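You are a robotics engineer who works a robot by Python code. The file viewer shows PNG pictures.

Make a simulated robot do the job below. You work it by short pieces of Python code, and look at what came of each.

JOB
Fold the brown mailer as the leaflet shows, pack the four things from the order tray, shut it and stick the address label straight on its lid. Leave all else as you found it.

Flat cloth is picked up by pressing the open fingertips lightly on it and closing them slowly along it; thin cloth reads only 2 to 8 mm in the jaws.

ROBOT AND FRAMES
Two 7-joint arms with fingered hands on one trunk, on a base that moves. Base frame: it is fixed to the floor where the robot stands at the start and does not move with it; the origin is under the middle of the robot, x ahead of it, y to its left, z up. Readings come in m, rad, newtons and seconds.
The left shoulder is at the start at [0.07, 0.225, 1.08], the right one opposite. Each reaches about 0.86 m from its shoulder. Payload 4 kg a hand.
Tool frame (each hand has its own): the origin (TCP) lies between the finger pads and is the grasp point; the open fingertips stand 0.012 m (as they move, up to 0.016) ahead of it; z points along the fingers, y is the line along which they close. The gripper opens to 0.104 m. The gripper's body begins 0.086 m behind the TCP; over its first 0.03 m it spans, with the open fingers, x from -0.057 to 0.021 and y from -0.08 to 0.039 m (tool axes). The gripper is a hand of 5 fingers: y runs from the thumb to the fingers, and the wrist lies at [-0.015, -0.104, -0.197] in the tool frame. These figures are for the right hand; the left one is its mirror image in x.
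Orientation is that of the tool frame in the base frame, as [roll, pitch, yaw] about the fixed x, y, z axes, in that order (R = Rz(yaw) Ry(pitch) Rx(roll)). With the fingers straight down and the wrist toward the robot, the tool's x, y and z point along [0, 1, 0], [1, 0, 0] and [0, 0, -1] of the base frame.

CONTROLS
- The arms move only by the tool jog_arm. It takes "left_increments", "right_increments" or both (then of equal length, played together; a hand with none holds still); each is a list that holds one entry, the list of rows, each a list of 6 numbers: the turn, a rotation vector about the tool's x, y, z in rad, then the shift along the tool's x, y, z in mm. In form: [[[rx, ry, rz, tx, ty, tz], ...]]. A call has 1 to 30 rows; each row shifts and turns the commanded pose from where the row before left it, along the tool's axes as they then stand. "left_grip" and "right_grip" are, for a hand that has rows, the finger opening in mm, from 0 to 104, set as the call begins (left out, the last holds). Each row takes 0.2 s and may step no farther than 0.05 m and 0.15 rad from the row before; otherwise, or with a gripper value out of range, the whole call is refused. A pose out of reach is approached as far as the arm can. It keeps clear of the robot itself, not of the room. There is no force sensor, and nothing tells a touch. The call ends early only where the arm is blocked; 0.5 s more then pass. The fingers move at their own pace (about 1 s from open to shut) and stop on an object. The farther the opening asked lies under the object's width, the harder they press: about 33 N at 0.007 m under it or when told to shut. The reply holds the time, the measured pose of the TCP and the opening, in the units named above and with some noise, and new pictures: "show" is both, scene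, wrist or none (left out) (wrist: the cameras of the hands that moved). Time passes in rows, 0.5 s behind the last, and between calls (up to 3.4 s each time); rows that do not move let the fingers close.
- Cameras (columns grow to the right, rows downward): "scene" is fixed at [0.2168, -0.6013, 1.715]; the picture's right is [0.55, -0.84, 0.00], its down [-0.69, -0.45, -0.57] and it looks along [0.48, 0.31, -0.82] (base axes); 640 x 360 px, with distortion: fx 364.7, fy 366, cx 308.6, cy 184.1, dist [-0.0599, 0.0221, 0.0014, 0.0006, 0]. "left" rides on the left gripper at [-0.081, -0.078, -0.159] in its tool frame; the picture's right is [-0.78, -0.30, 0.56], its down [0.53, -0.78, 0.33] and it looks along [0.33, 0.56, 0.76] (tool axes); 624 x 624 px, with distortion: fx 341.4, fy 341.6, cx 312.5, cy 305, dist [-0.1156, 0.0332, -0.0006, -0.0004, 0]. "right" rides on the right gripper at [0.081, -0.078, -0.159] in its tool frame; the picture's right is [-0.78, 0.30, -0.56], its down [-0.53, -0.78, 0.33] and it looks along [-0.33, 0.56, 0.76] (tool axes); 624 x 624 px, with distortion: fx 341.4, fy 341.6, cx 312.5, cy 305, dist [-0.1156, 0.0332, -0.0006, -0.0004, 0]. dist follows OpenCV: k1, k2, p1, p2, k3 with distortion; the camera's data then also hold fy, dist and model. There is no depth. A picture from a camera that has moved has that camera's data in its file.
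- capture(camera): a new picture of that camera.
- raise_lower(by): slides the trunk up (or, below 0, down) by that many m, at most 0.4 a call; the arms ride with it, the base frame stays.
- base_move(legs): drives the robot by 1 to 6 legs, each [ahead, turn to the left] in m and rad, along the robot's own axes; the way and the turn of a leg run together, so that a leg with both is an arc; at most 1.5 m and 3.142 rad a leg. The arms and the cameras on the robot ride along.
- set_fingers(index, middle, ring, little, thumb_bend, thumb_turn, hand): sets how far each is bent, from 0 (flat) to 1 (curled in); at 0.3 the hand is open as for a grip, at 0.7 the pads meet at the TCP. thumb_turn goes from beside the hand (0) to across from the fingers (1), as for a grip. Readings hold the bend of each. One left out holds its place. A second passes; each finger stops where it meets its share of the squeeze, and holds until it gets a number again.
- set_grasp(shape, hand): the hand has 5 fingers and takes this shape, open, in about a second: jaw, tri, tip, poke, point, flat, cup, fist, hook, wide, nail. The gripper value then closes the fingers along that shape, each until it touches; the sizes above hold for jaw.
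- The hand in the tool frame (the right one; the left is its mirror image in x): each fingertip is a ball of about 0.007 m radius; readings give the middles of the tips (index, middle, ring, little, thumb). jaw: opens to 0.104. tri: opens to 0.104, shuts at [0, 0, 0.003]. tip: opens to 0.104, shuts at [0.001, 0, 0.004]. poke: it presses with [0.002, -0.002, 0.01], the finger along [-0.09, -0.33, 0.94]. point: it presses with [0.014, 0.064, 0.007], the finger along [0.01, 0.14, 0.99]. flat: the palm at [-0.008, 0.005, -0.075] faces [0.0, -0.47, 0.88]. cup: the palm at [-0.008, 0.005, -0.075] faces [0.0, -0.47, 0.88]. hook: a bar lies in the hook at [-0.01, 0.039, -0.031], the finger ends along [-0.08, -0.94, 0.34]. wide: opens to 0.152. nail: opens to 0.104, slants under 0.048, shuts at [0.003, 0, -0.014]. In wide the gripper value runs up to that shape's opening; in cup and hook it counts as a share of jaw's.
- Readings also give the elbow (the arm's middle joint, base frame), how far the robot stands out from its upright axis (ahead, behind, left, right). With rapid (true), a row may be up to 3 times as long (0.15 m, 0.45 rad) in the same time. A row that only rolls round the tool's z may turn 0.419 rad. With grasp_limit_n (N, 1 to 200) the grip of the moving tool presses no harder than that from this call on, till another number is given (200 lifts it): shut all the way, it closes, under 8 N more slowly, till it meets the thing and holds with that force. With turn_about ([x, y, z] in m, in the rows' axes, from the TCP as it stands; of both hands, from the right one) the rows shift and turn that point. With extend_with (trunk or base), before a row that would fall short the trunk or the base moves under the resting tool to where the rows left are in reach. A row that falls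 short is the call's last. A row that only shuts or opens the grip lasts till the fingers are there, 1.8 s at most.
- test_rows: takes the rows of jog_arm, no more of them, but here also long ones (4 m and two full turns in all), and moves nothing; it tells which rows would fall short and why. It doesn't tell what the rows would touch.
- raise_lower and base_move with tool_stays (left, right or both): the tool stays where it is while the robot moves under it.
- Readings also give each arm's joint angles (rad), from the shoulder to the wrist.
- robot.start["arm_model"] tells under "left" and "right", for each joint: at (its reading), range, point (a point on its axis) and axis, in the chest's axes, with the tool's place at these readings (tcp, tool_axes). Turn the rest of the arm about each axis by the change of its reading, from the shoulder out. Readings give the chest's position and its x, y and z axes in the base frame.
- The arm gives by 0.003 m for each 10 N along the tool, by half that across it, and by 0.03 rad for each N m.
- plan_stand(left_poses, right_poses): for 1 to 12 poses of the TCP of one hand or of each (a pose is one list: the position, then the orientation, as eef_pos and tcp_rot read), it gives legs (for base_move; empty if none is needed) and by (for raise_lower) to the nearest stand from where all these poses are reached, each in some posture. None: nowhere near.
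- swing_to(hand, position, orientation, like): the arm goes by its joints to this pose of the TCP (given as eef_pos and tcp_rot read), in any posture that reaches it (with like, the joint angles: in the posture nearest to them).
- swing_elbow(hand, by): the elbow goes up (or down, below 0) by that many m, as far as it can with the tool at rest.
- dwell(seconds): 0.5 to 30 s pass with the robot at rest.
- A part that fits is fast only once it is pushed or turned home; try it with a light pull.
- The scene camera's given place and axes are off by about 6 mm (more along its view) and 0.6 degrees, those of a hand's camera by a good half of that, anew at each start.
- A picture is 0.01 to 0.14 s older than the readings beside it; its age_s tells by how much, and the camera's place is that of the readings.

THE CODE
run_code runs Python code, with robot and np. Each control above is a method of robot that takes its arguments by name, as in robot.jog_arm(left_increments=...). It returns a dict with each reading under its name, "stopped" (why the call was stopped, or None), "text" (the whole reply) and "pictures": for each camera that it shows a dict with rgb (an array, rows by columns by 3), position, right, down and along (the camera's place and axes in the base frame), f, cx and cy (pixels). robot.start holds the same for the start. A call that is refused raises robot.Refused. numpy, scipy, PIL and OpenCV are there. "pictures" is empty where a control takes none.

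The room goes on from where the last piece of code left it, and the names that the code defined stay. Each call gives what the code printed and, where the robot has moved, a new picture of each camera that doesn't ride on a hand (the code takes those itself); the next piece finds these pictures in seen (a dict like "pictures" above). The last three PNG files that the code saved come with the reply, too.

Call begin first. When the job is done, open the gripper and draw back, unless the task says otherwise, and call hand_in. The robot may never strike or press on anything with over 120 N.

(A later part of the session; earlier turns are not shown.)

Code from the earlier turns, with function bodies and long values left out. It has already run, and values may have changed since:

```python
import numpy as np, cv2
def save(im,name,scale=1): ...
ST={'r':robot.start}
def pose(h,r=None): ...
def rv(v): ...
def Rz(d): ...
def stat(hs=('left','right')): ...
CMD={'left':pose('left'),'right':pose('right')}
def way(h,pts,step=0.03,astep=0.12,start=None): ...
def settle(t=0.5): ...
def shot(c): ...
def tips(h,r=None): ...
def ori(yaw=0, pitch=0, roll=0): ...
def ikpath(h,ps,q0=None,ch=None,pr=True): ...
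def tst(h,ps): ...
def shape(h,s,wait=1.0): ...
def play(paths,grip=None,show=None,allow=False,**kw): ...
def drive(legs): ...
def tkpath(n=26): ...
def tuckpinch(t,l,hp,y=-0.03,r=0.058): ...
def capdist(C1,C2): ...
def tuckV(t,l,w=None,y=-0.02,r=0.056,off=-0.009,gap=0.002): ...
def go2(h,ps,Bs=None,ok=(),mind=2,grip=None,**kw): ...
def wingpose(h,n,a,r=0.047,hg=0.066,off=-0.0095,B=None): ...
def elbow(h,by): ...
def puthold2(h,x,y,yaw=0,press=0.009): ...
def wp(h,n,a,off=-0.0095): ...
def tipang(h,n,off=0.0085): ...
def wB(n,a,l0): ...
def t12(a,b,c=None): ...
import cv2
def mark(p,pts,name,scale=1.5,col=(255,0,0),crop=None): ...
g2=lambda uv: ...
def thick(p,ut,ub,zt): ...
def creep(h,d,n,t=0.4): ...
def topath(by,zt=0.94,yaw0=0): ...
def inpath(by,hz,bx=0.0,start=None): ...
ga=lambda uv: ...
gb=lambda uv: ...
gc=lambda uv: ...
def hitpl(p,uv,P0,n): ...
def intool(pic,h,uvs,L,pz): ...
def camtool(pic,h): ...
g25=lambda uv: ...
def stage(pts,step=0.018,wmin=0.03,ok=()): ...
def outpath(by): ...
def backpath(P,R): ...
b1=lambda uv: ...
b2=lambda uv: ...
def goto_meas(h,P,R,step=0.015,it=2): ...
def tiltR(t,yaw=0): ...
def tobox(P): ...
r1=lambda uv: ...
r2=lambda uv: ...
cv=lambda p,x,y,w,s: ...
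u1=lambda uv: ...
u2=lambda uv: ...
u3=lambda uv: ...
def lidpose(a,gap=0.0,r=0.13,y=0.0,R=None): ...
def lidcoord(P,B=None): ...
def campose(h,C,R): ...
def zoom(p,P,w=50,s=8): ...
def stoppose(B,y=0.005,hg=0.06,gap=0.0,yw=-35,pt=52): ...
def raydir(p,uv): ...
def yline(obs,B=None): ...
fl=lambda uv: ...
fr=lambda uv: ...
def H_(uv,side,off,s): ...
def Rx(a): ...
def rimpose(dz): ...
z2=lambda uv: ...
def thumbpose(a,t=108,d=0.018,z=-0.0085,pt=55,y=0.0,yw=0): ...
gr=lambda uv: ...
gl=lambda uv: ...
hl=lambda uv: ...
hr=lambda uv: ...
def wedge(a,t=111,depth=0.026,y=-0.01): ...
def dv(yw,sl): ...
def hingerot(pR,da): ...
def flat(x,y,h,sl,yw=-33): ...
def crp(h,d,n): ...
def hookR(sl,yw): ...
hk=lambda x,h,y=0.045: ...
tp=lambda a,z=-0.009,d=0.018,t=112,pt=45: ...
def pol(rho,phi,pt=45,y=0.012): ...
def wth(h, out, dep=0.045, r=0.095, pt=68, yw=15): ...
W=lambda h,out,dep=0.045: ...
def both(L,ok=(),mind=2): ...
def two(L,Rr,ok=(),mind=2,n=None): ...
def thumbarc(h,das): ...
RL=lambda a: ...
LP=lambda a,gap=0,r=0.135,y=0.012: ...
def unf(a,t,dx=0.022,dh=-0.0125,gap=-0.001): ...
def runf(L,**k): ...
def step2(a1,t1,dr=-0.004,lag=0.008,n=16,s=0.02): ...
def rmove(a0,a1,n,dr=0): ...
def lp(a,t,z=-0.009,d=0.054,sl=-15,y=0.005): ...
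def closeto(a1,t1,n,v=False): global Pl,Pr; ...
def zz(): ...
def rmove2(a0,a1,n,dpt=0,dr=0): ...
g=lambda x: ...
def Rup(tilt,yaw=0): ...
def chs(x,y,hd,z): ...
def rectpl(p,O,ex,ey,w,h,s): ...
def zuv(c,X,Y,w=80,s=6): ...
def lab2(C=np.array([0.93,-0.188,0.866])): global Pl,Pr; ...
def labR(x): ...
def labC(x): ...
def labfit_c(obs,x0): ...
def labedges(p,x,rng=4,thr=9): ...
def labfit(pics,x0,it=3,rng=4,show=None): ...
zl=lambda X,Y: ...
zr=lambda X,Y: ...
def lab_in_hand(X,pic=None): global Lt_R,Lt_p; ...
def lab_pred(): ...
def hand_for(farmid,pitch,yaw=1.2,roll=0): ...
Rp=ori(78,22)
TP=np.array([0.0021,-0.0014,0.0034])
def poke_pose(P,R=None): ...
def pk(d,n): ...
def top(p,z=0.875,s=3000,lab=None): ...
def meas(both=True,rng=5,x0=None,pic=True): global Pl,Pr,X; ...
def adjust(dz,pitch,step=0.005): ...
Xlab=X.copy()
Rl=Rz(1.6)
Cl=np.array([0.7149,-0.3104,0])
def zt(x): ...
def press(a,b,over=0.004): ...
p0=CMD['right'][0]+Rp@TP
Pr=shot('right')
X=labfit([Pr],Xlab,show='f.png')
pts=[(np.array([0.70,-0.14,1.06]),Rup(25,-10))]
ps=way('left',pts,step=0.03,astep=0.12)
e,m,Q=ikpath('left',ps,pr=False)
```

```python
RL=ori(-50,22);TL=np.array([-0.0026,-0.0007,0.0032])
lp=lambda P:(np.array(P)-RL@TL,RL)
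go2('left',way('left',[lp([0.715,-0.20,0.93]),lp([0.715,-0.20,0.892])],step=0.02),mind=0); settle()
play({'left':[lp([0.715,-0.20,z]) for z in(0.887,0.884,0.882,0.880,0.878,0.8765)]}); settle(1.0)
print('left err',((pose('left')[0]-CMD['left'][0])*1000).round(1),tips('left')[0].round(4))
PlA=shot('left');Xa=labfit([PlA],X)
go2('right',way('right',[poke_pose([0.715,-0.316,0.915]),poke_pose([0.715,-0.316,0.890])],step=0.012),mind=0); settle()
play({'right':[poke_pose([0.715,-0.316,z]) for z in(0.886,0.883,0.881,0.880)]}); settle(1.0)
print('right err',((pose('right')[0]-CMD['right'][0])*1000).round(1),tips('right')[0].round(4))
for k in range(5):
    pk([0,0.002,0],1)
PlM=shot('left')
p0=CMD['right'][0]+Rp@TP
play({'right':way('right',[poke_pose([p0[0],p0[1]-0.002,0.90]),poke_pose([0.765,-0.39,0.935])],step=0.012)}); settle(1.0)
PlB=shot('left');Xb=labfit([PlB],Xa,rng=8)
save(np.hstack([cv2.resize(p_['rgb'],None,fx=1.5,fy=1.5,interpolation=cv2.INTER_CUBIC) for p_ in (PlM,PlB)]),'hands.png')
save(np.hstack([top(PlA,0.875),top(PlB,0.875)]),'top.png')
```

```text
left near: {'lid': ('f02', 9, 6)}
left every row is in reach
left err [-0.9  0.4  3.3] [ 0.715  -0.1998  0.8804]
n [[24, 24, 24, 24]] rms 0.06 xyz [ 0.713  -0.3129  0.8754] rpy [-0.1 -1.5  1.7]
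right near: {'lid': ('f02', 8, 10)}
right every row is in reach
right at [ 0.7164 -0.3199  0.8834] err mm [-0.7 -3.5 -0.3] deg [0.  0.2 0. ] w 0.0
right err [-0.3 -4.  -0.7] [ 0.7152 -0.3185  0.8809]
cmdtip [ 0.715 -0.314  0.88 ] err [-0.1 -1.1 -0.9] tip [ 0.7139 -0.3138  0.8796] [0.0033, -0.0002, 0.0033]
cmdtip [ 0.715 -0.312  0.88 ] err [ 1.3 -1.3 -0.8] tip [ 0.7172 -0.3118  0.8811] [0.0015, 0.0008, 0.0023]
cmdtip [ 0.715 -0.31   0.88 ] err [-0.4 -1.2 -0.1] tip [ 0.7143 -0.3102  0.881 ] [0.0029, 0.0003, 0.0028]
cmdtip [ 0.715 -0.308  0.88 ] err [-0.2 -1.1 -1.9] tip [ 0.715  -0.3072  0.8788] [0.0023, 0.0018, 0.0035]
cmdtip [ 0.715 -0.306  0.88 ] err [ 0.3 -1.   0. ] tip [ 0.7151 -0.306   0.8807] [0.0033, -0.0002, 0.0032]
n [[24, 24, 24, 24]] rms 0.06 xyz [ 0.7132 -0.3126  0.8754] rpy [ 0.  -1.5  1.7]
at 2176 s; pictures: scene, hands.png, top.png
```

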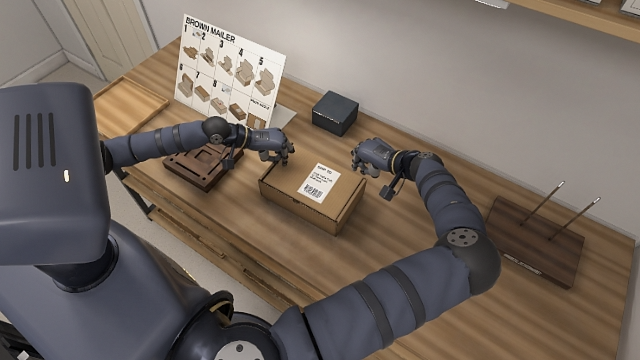

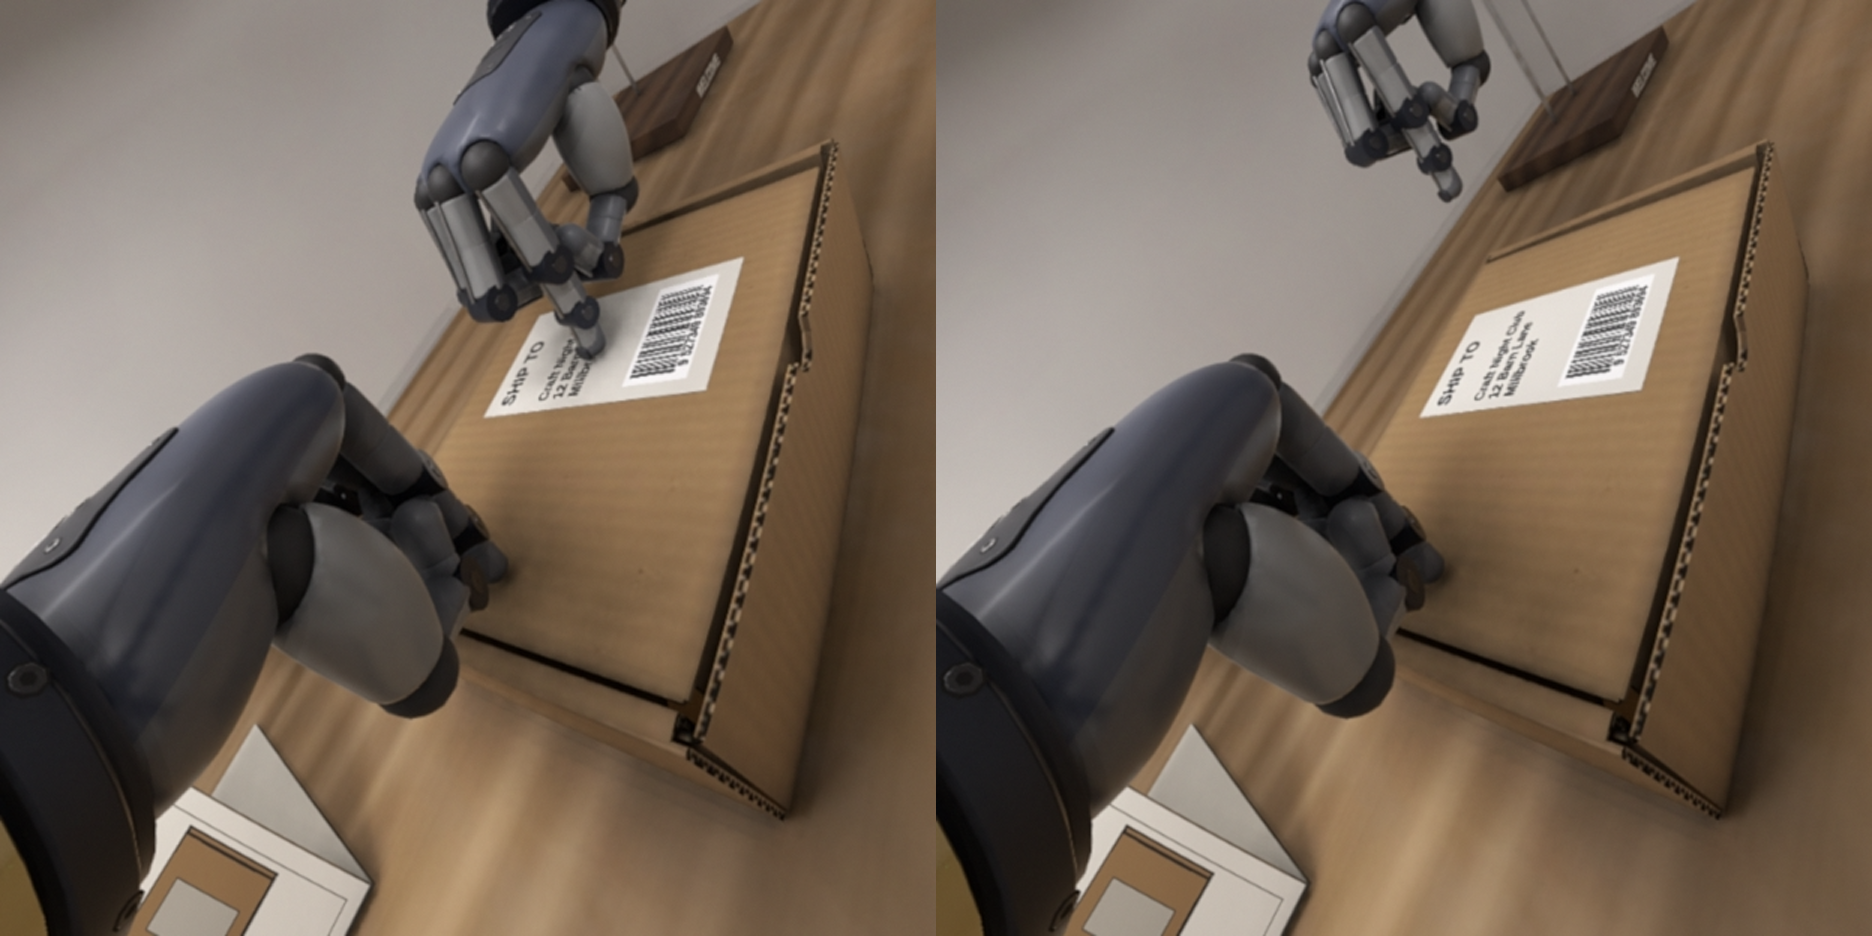

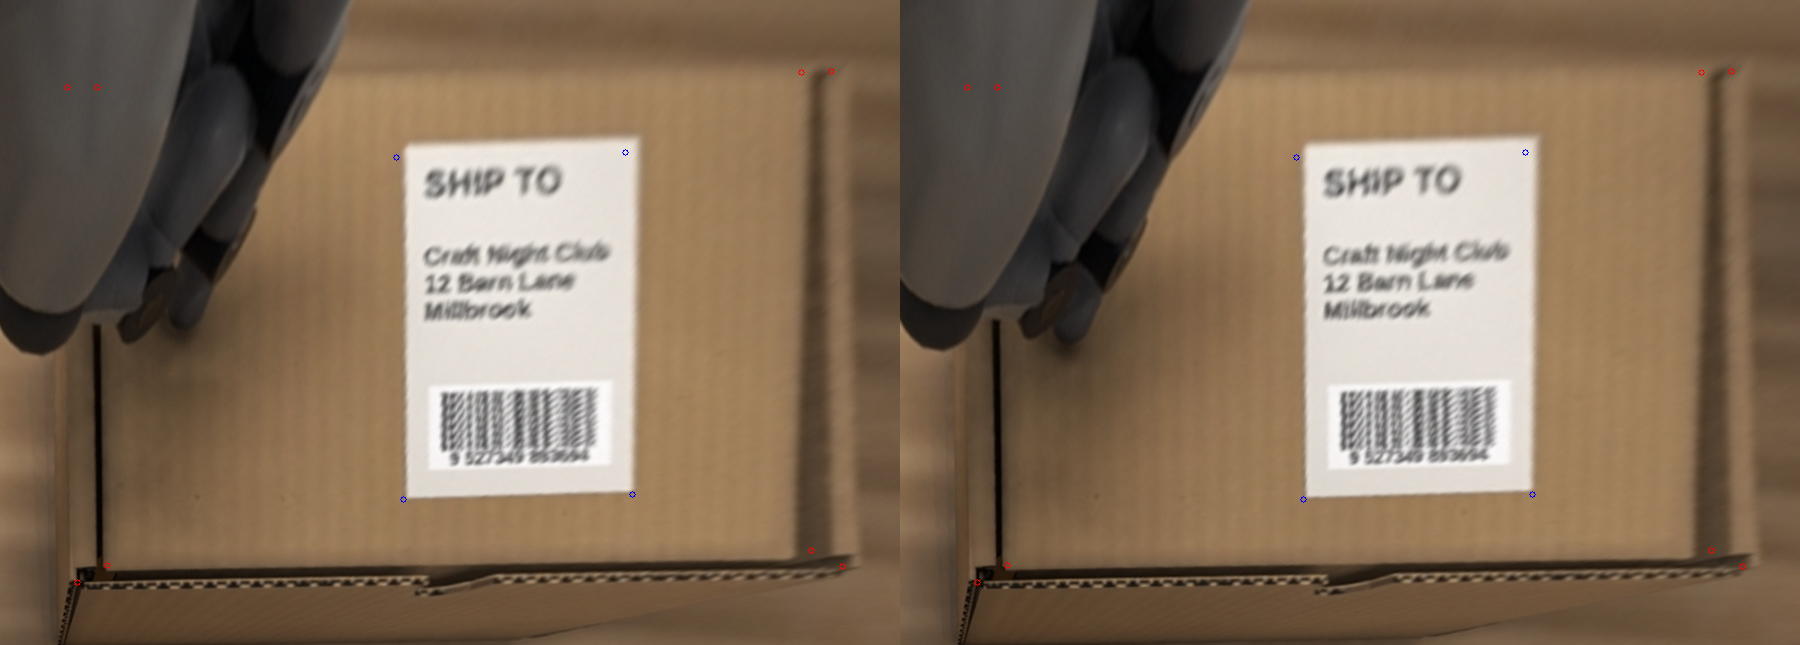

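```python
print('left err',((pose('left')[0]-CMD['left'][0])*1000).round(1),tips('left')[0].round(4),ST['r']['left_fingertips'][0])
go2('right',way('right',[poke_pose([0.715,-0.316,0.915]),poke_pose([0.715,-0.316,0.890])],step=0.012),mind=0); settle()
play({'right':[poke_pose([0.715,-0.316,z]) for z in(0.886,0.883,0.881,0.879,0.878)]}); settle(0.5)
print('right err',((pose('right')[0]-CMD['right'][0])*1000).round(1),tips('right')[0].round(4))
PlA=shot('left')
for k in range(4):
    pk([0,0.002,0],1)
PlM=shot('left')
print('left err',((pose('left')[0]-CMD['left'][0])*1000).round(1),tips('left')[0].round(4),ST['r']['left_fingertips'][0])
p0=CMD['right'][0]+Rp@TP
play({'right':way('right',[poke_pose([p0[0],p0[1]-0.003,0.90]),poke_pose([0.765,-0.39,0.935])],step=0.012)}); settle(1.0)
PlB=shot('left');Xb=labfit([PlB],Xa,rng=8)
save(np.hstack([top(PlA,0.875),top(PlM,0.875)]),'top1.png')
save(top(PlB,0.875),'top.png')
```

```text
left err [1.2 0.7 3. ] [ 0.711  -0.1942  0.8803] [-0.0033, -0.0071, -0.0003]
right near: {'lid': ('f02', 8, 10)}
right every row is in reach
right err [ 0.  -0.4  1. ] [ 0.7157 -0.3145  0.8806]
cmdtip [ 0.715 -0.314  0.878] err [ 1.8 -0.6  1.5] tip [ 0.7172 -0.3132  0.8803] [0.0019, 0.0011, 0.0028]
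cmdtip [ 0.715 -0.312  0.878] err [ 1.6 -1.   1.4] tip [ 0.7178 -0.3097  0.8805] [0.0015, 0.003, 0.004]
cmdtip [ 0.715 -0.31   0.878] err [ 1.3 -0.7  1.7] tip [ 0.7162 -0.3105  0.8812] [0.0025, -0.0013, 0.0022]
cmdtip [ 0.715 -0.308  0.878] err [ 0.9 -1.4  0.2] tip [ 0.7162 -0.3092  0.8796] [0.0019, -0.0007, 0.0022]
left err [-1.8  0.3  3.3] [ 0.7085 -0.1951  0.8802] [-0.0032, -0.0066, 0.0003]
n [[24, 24, 24, 24]] rms 0.07 xyz [ 0.7131 -0.311   0.875 ] rpy [ 0.1 -1.4  1.7]
at 2192 s; pictures: scene, top1.png, top.png
```

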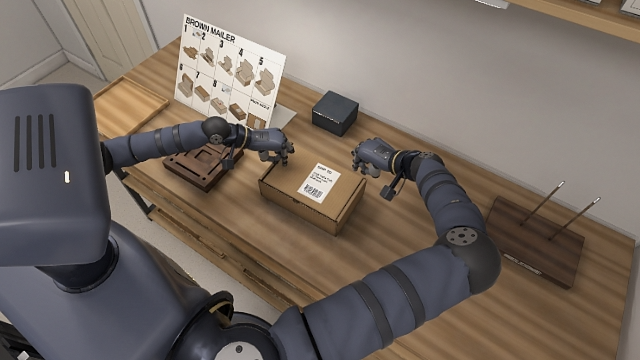

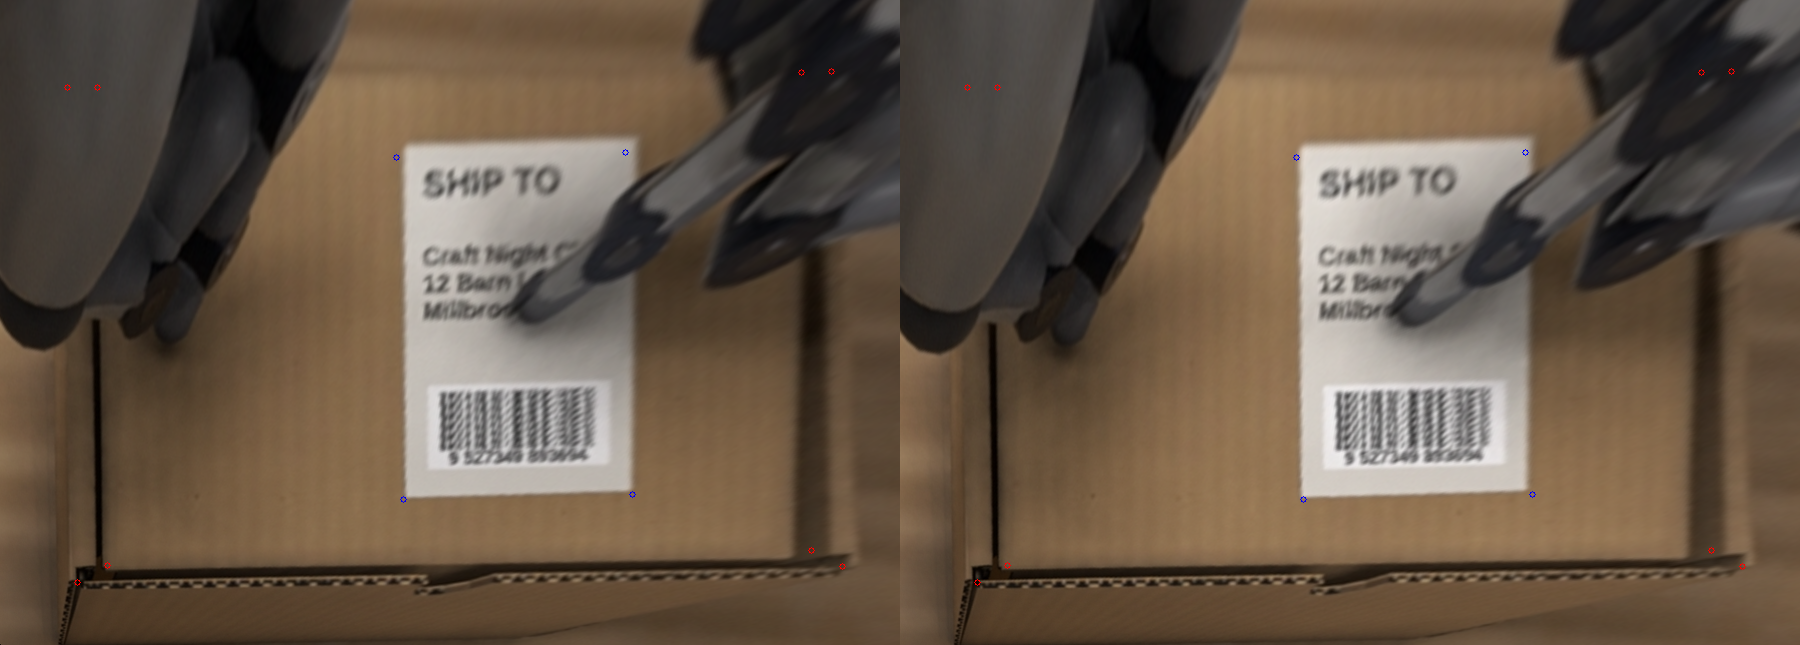

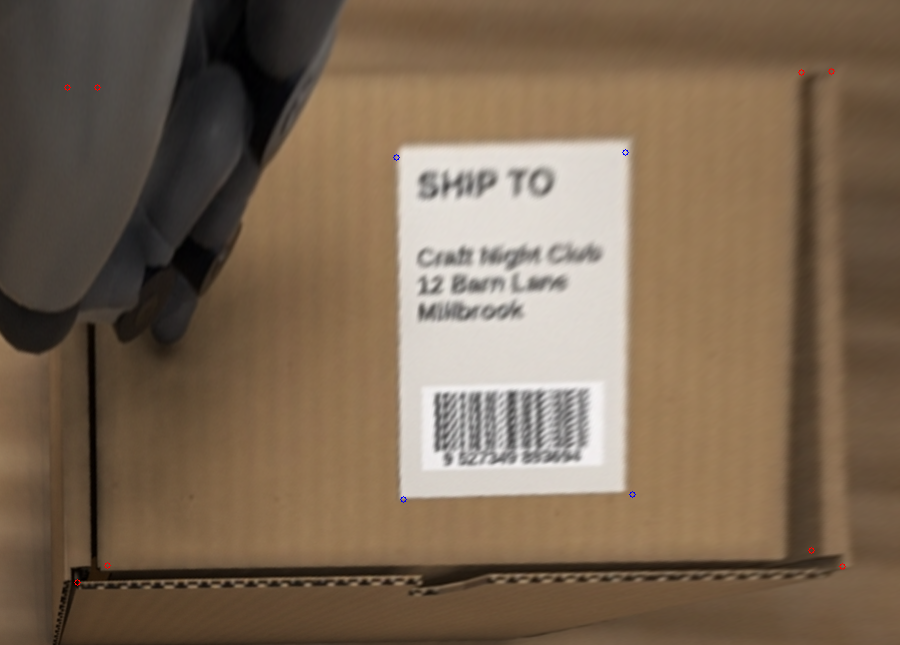

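```python
play({'left':way('left',[lp([0.715,-0.20,0.90]),lp([0.69,-0.17,0.98])],step=0.012)}); settle()
go2('right',way('right',[(np.array([0.72,-0.47,1.0]),ori(55,28))],step=0.025)); settle()
shape('left','jaw'); shape('right','jaw'); settle(1.5); stat()
Pl=shot('left');Pr=shot('right');Ps=shot('scene')
save(np.hstack([cv2.resize(p_['rgb'],None,fx=1.5,fy=1.5,interpolation=cv2.INTER_CUBIC) for p_ in (Pl,Pr)]),'hands.png')
S0=robot.start['pictures']['scene']['rgb']
save(np.vstack([cv2.resize(a,None,fx=2,fy=2,interpolation=cv2.INTER_CUBIC) for a in (S0,Ps['rgb'])]),'cmp.png')
```

```text
right near: {}
right every row is in reach
left [ 0.6906 -0.1662  0.9843] [ 2.758 -0.001  0.703] w 0.1034 q [ 0.695  0.899 -0.745  2.037  1.127 -0.813  0.014] elb [0.384, 0.1918, 1.0496]
right [ 0.7222 -0.4697  0.9999] [ 2.655 -0.003  2.531] w 0.1018 q [ 1.913  1.028 -2.292  1.78   0.065  0.284  1.468] elb [0.3922, -0.7809, 1.2574]
t 2202.5 base [0.1573, -0.2807, -0.02] chest [0.1559, -0.278, 1.2096]
at 2202 s; pictures: scene, hands.png, cmp.png
```

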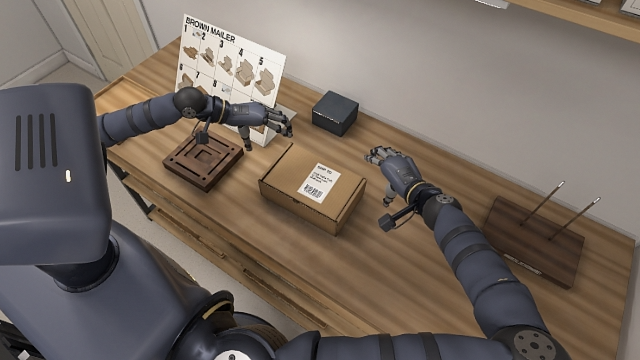

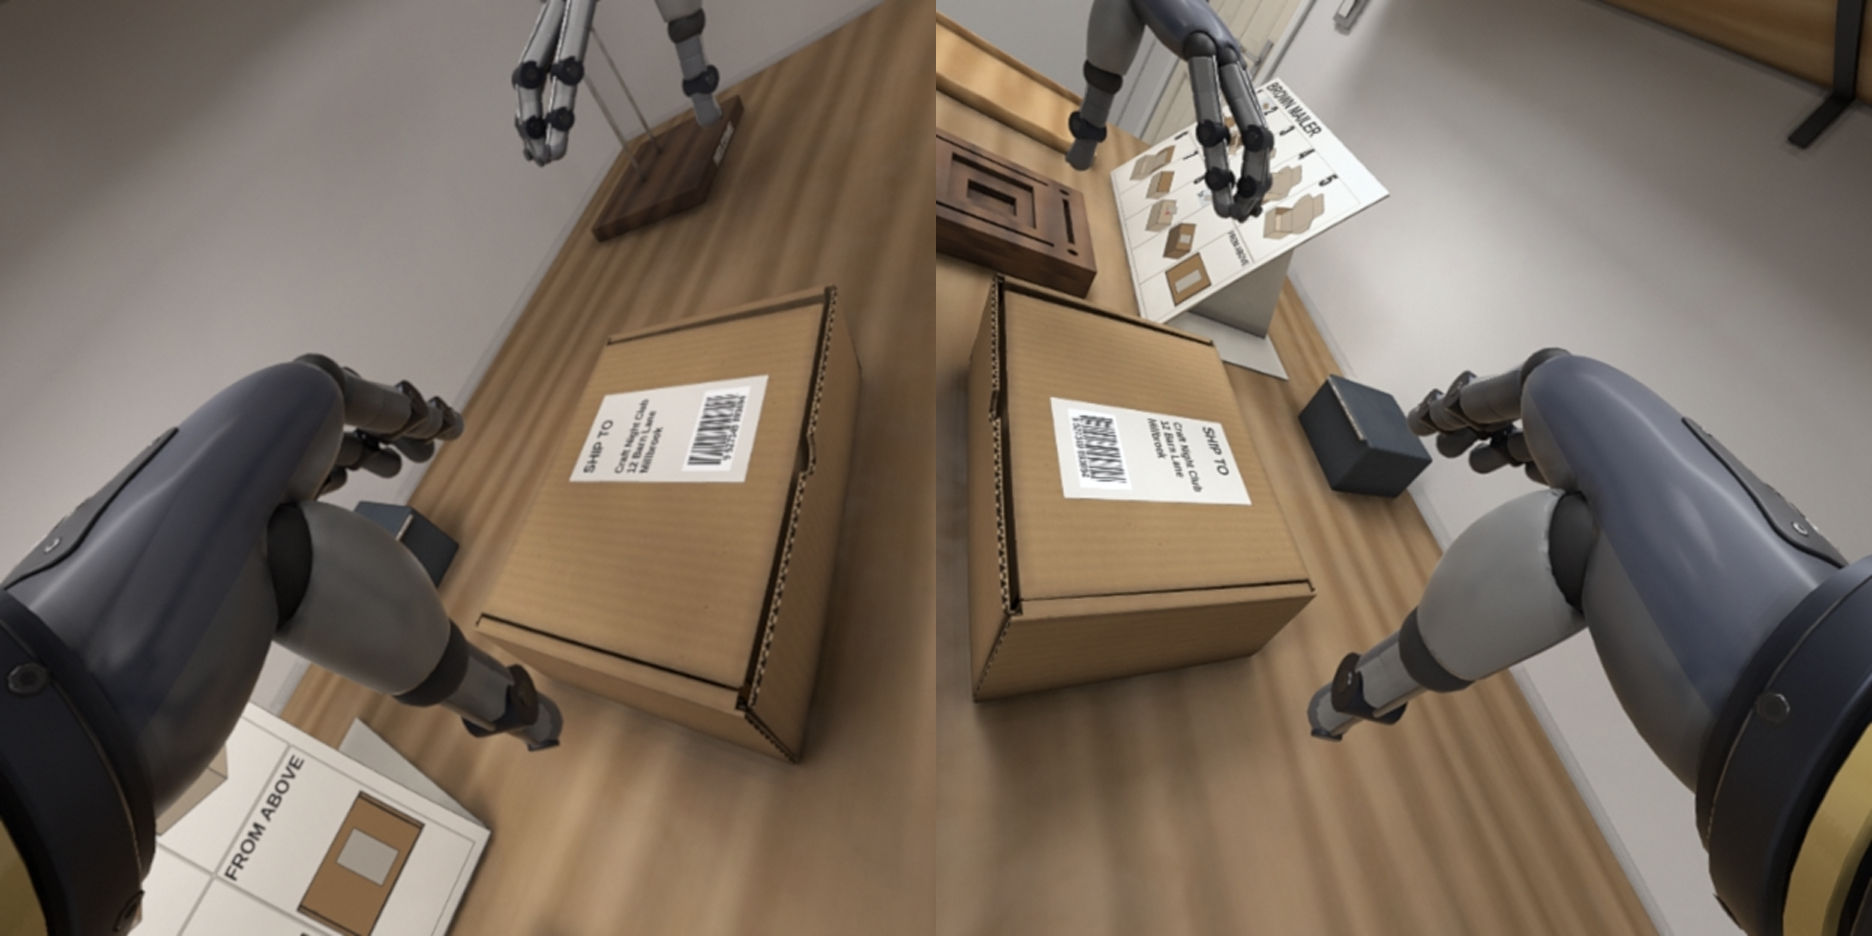

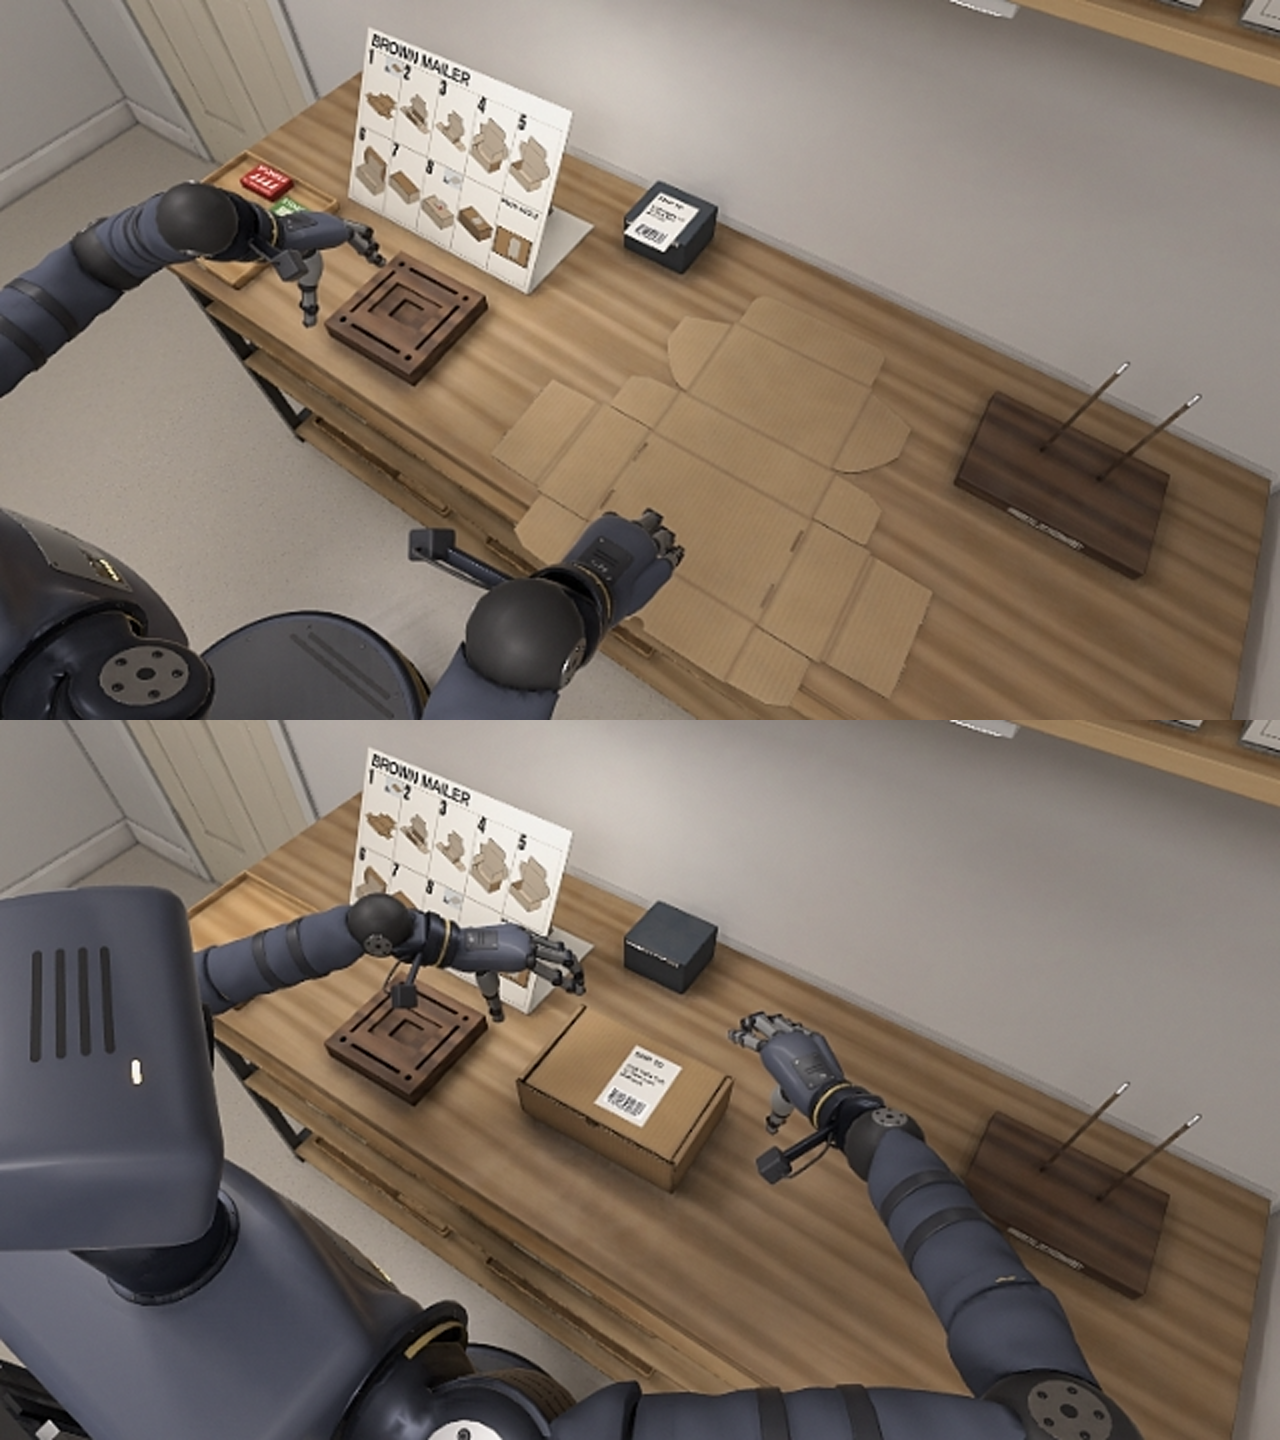

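```python
go2('left',way('left',[(np.array([0.69,-0.12,1.06]),ori(-25,35))],step=0.025))
go2('right',way('right',[(np.array([0.70,-0.50,1.06]),ori(30,35))],step=0.025)); settle()
drive([[-0.16,0.0]])
Pl=shot('left');Pr=shot('right');Xa=labfit([Pl,Pr],Xb,rng=6)
settle(30.0)
Pl=shot('left');Pr=shot('right');Xc=labfit([Pl,Pr],Xa,rng=4); stat()
Cc=np.array([0.712,-0.291,0.85])
save(np.hstack([zoom(Pl,Cc,150,3),zoom(Pr,Cc,150,3)]),'hands.png')
```

```text
left near: {}
left every row is in reach
left at [ 0.6881 -0.1181  1.0634] err mm [-1.9  1.9  3.4] deg [-0.  -0.2 -0. ] w 0.1034
right near: {}
right every row is in reach
[[-0.16, 0.0]] {}
None
[-0.004  -0.2752 -0.022 ]
n [[24, 23, 23, 24], [24, 24, 24, 24]] rms 0.68 xyz [ 0.7145 -0.3127  0.8744] rpy [ 0.1 -1.8  1.7]
n [[24, 23, 24, 24], [23, 24, 24, 24]] rms 0.67 xyz [ 0.7139 -0.3127  0.8748] rpy [-0.1 -1.8  1.7]
left [ 0.5283 -0.1154  1.0627] [ 2.531 -0.001  1.138] w 0.1034 q [ 0.483  0.949 -0.476  2.33   0.524 -0.923  0.656] elb [0.1831, 0.2084, 1.0408]
right [ 0.5387 -0.4997  1.0602] [ 2.536 -0.003  2.092] w 0.1018 q [ 2.072  1.271 -2.304  2.162  0.126 -0.288  1.515] elb [0.1575, -0.8145, 1.2498]
t 2238.2 base [-0.004, -0.2752, -0.022] chest [-0.0056, -0.2746, 1.2089]
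at 2238 s; pictures: scene, hands.png
```

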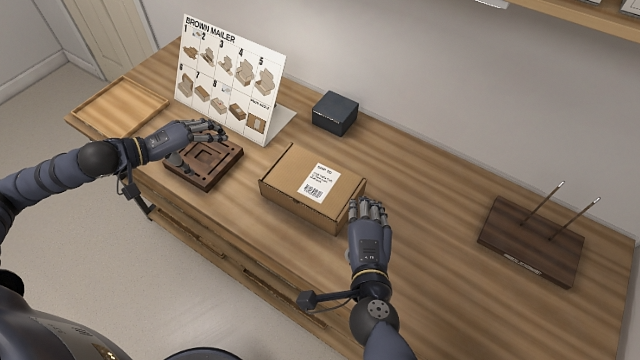

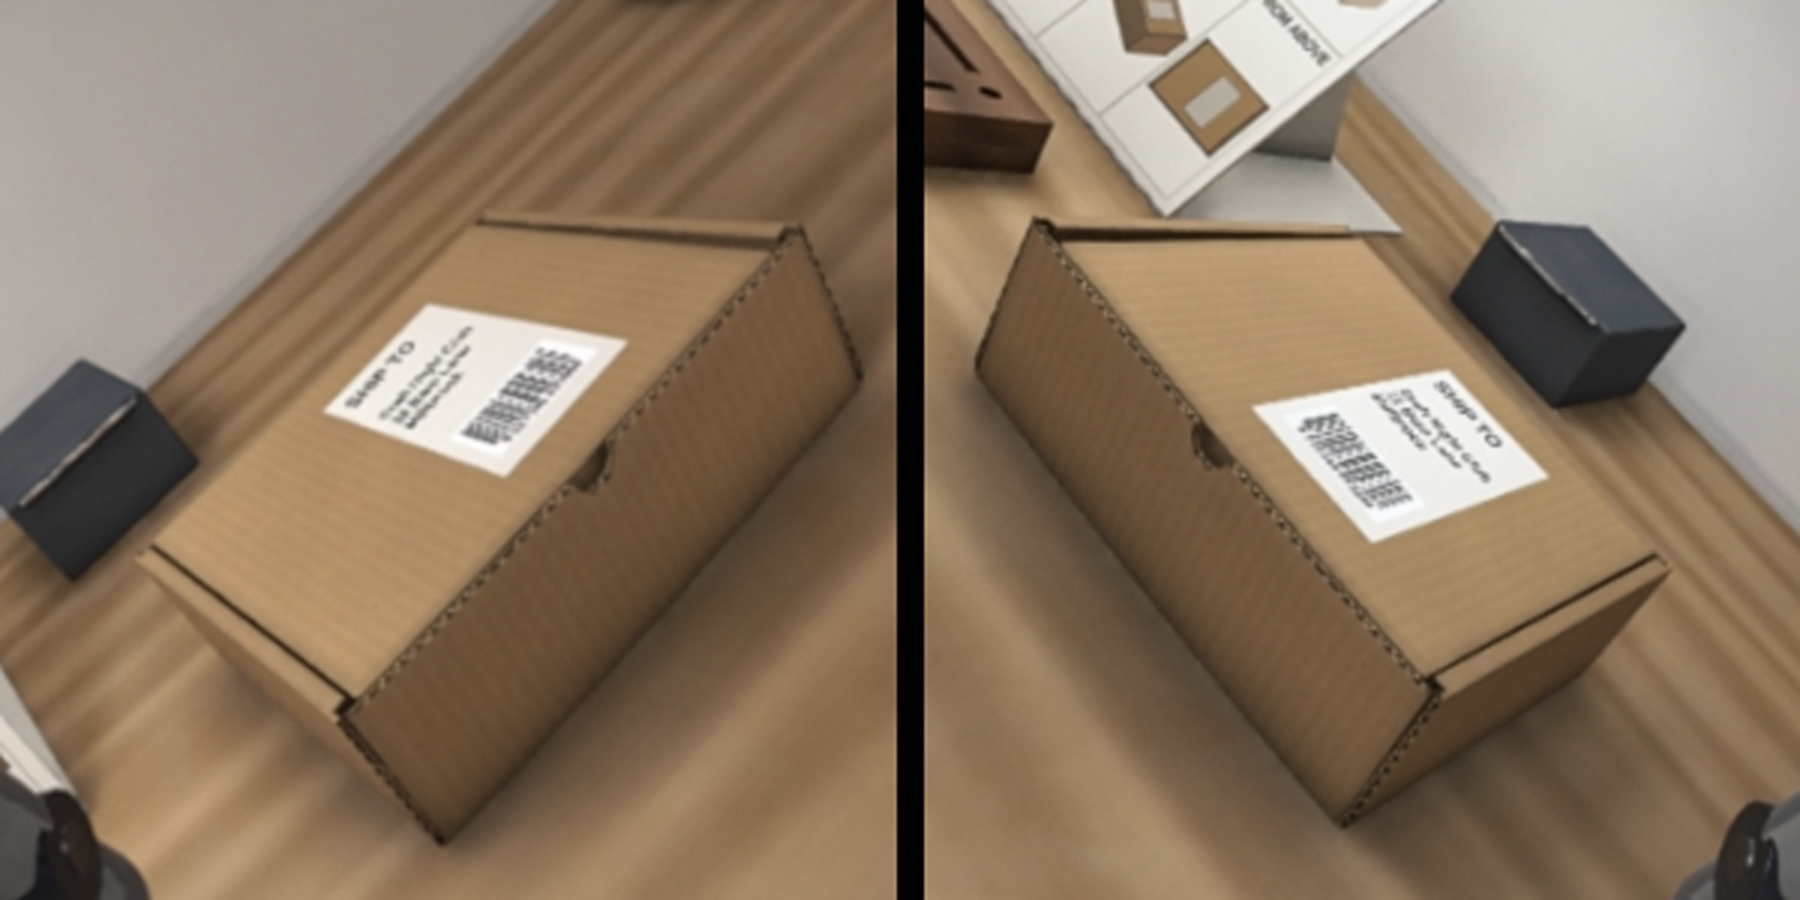

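Request:
hand_in()

```text
Handed in.
```

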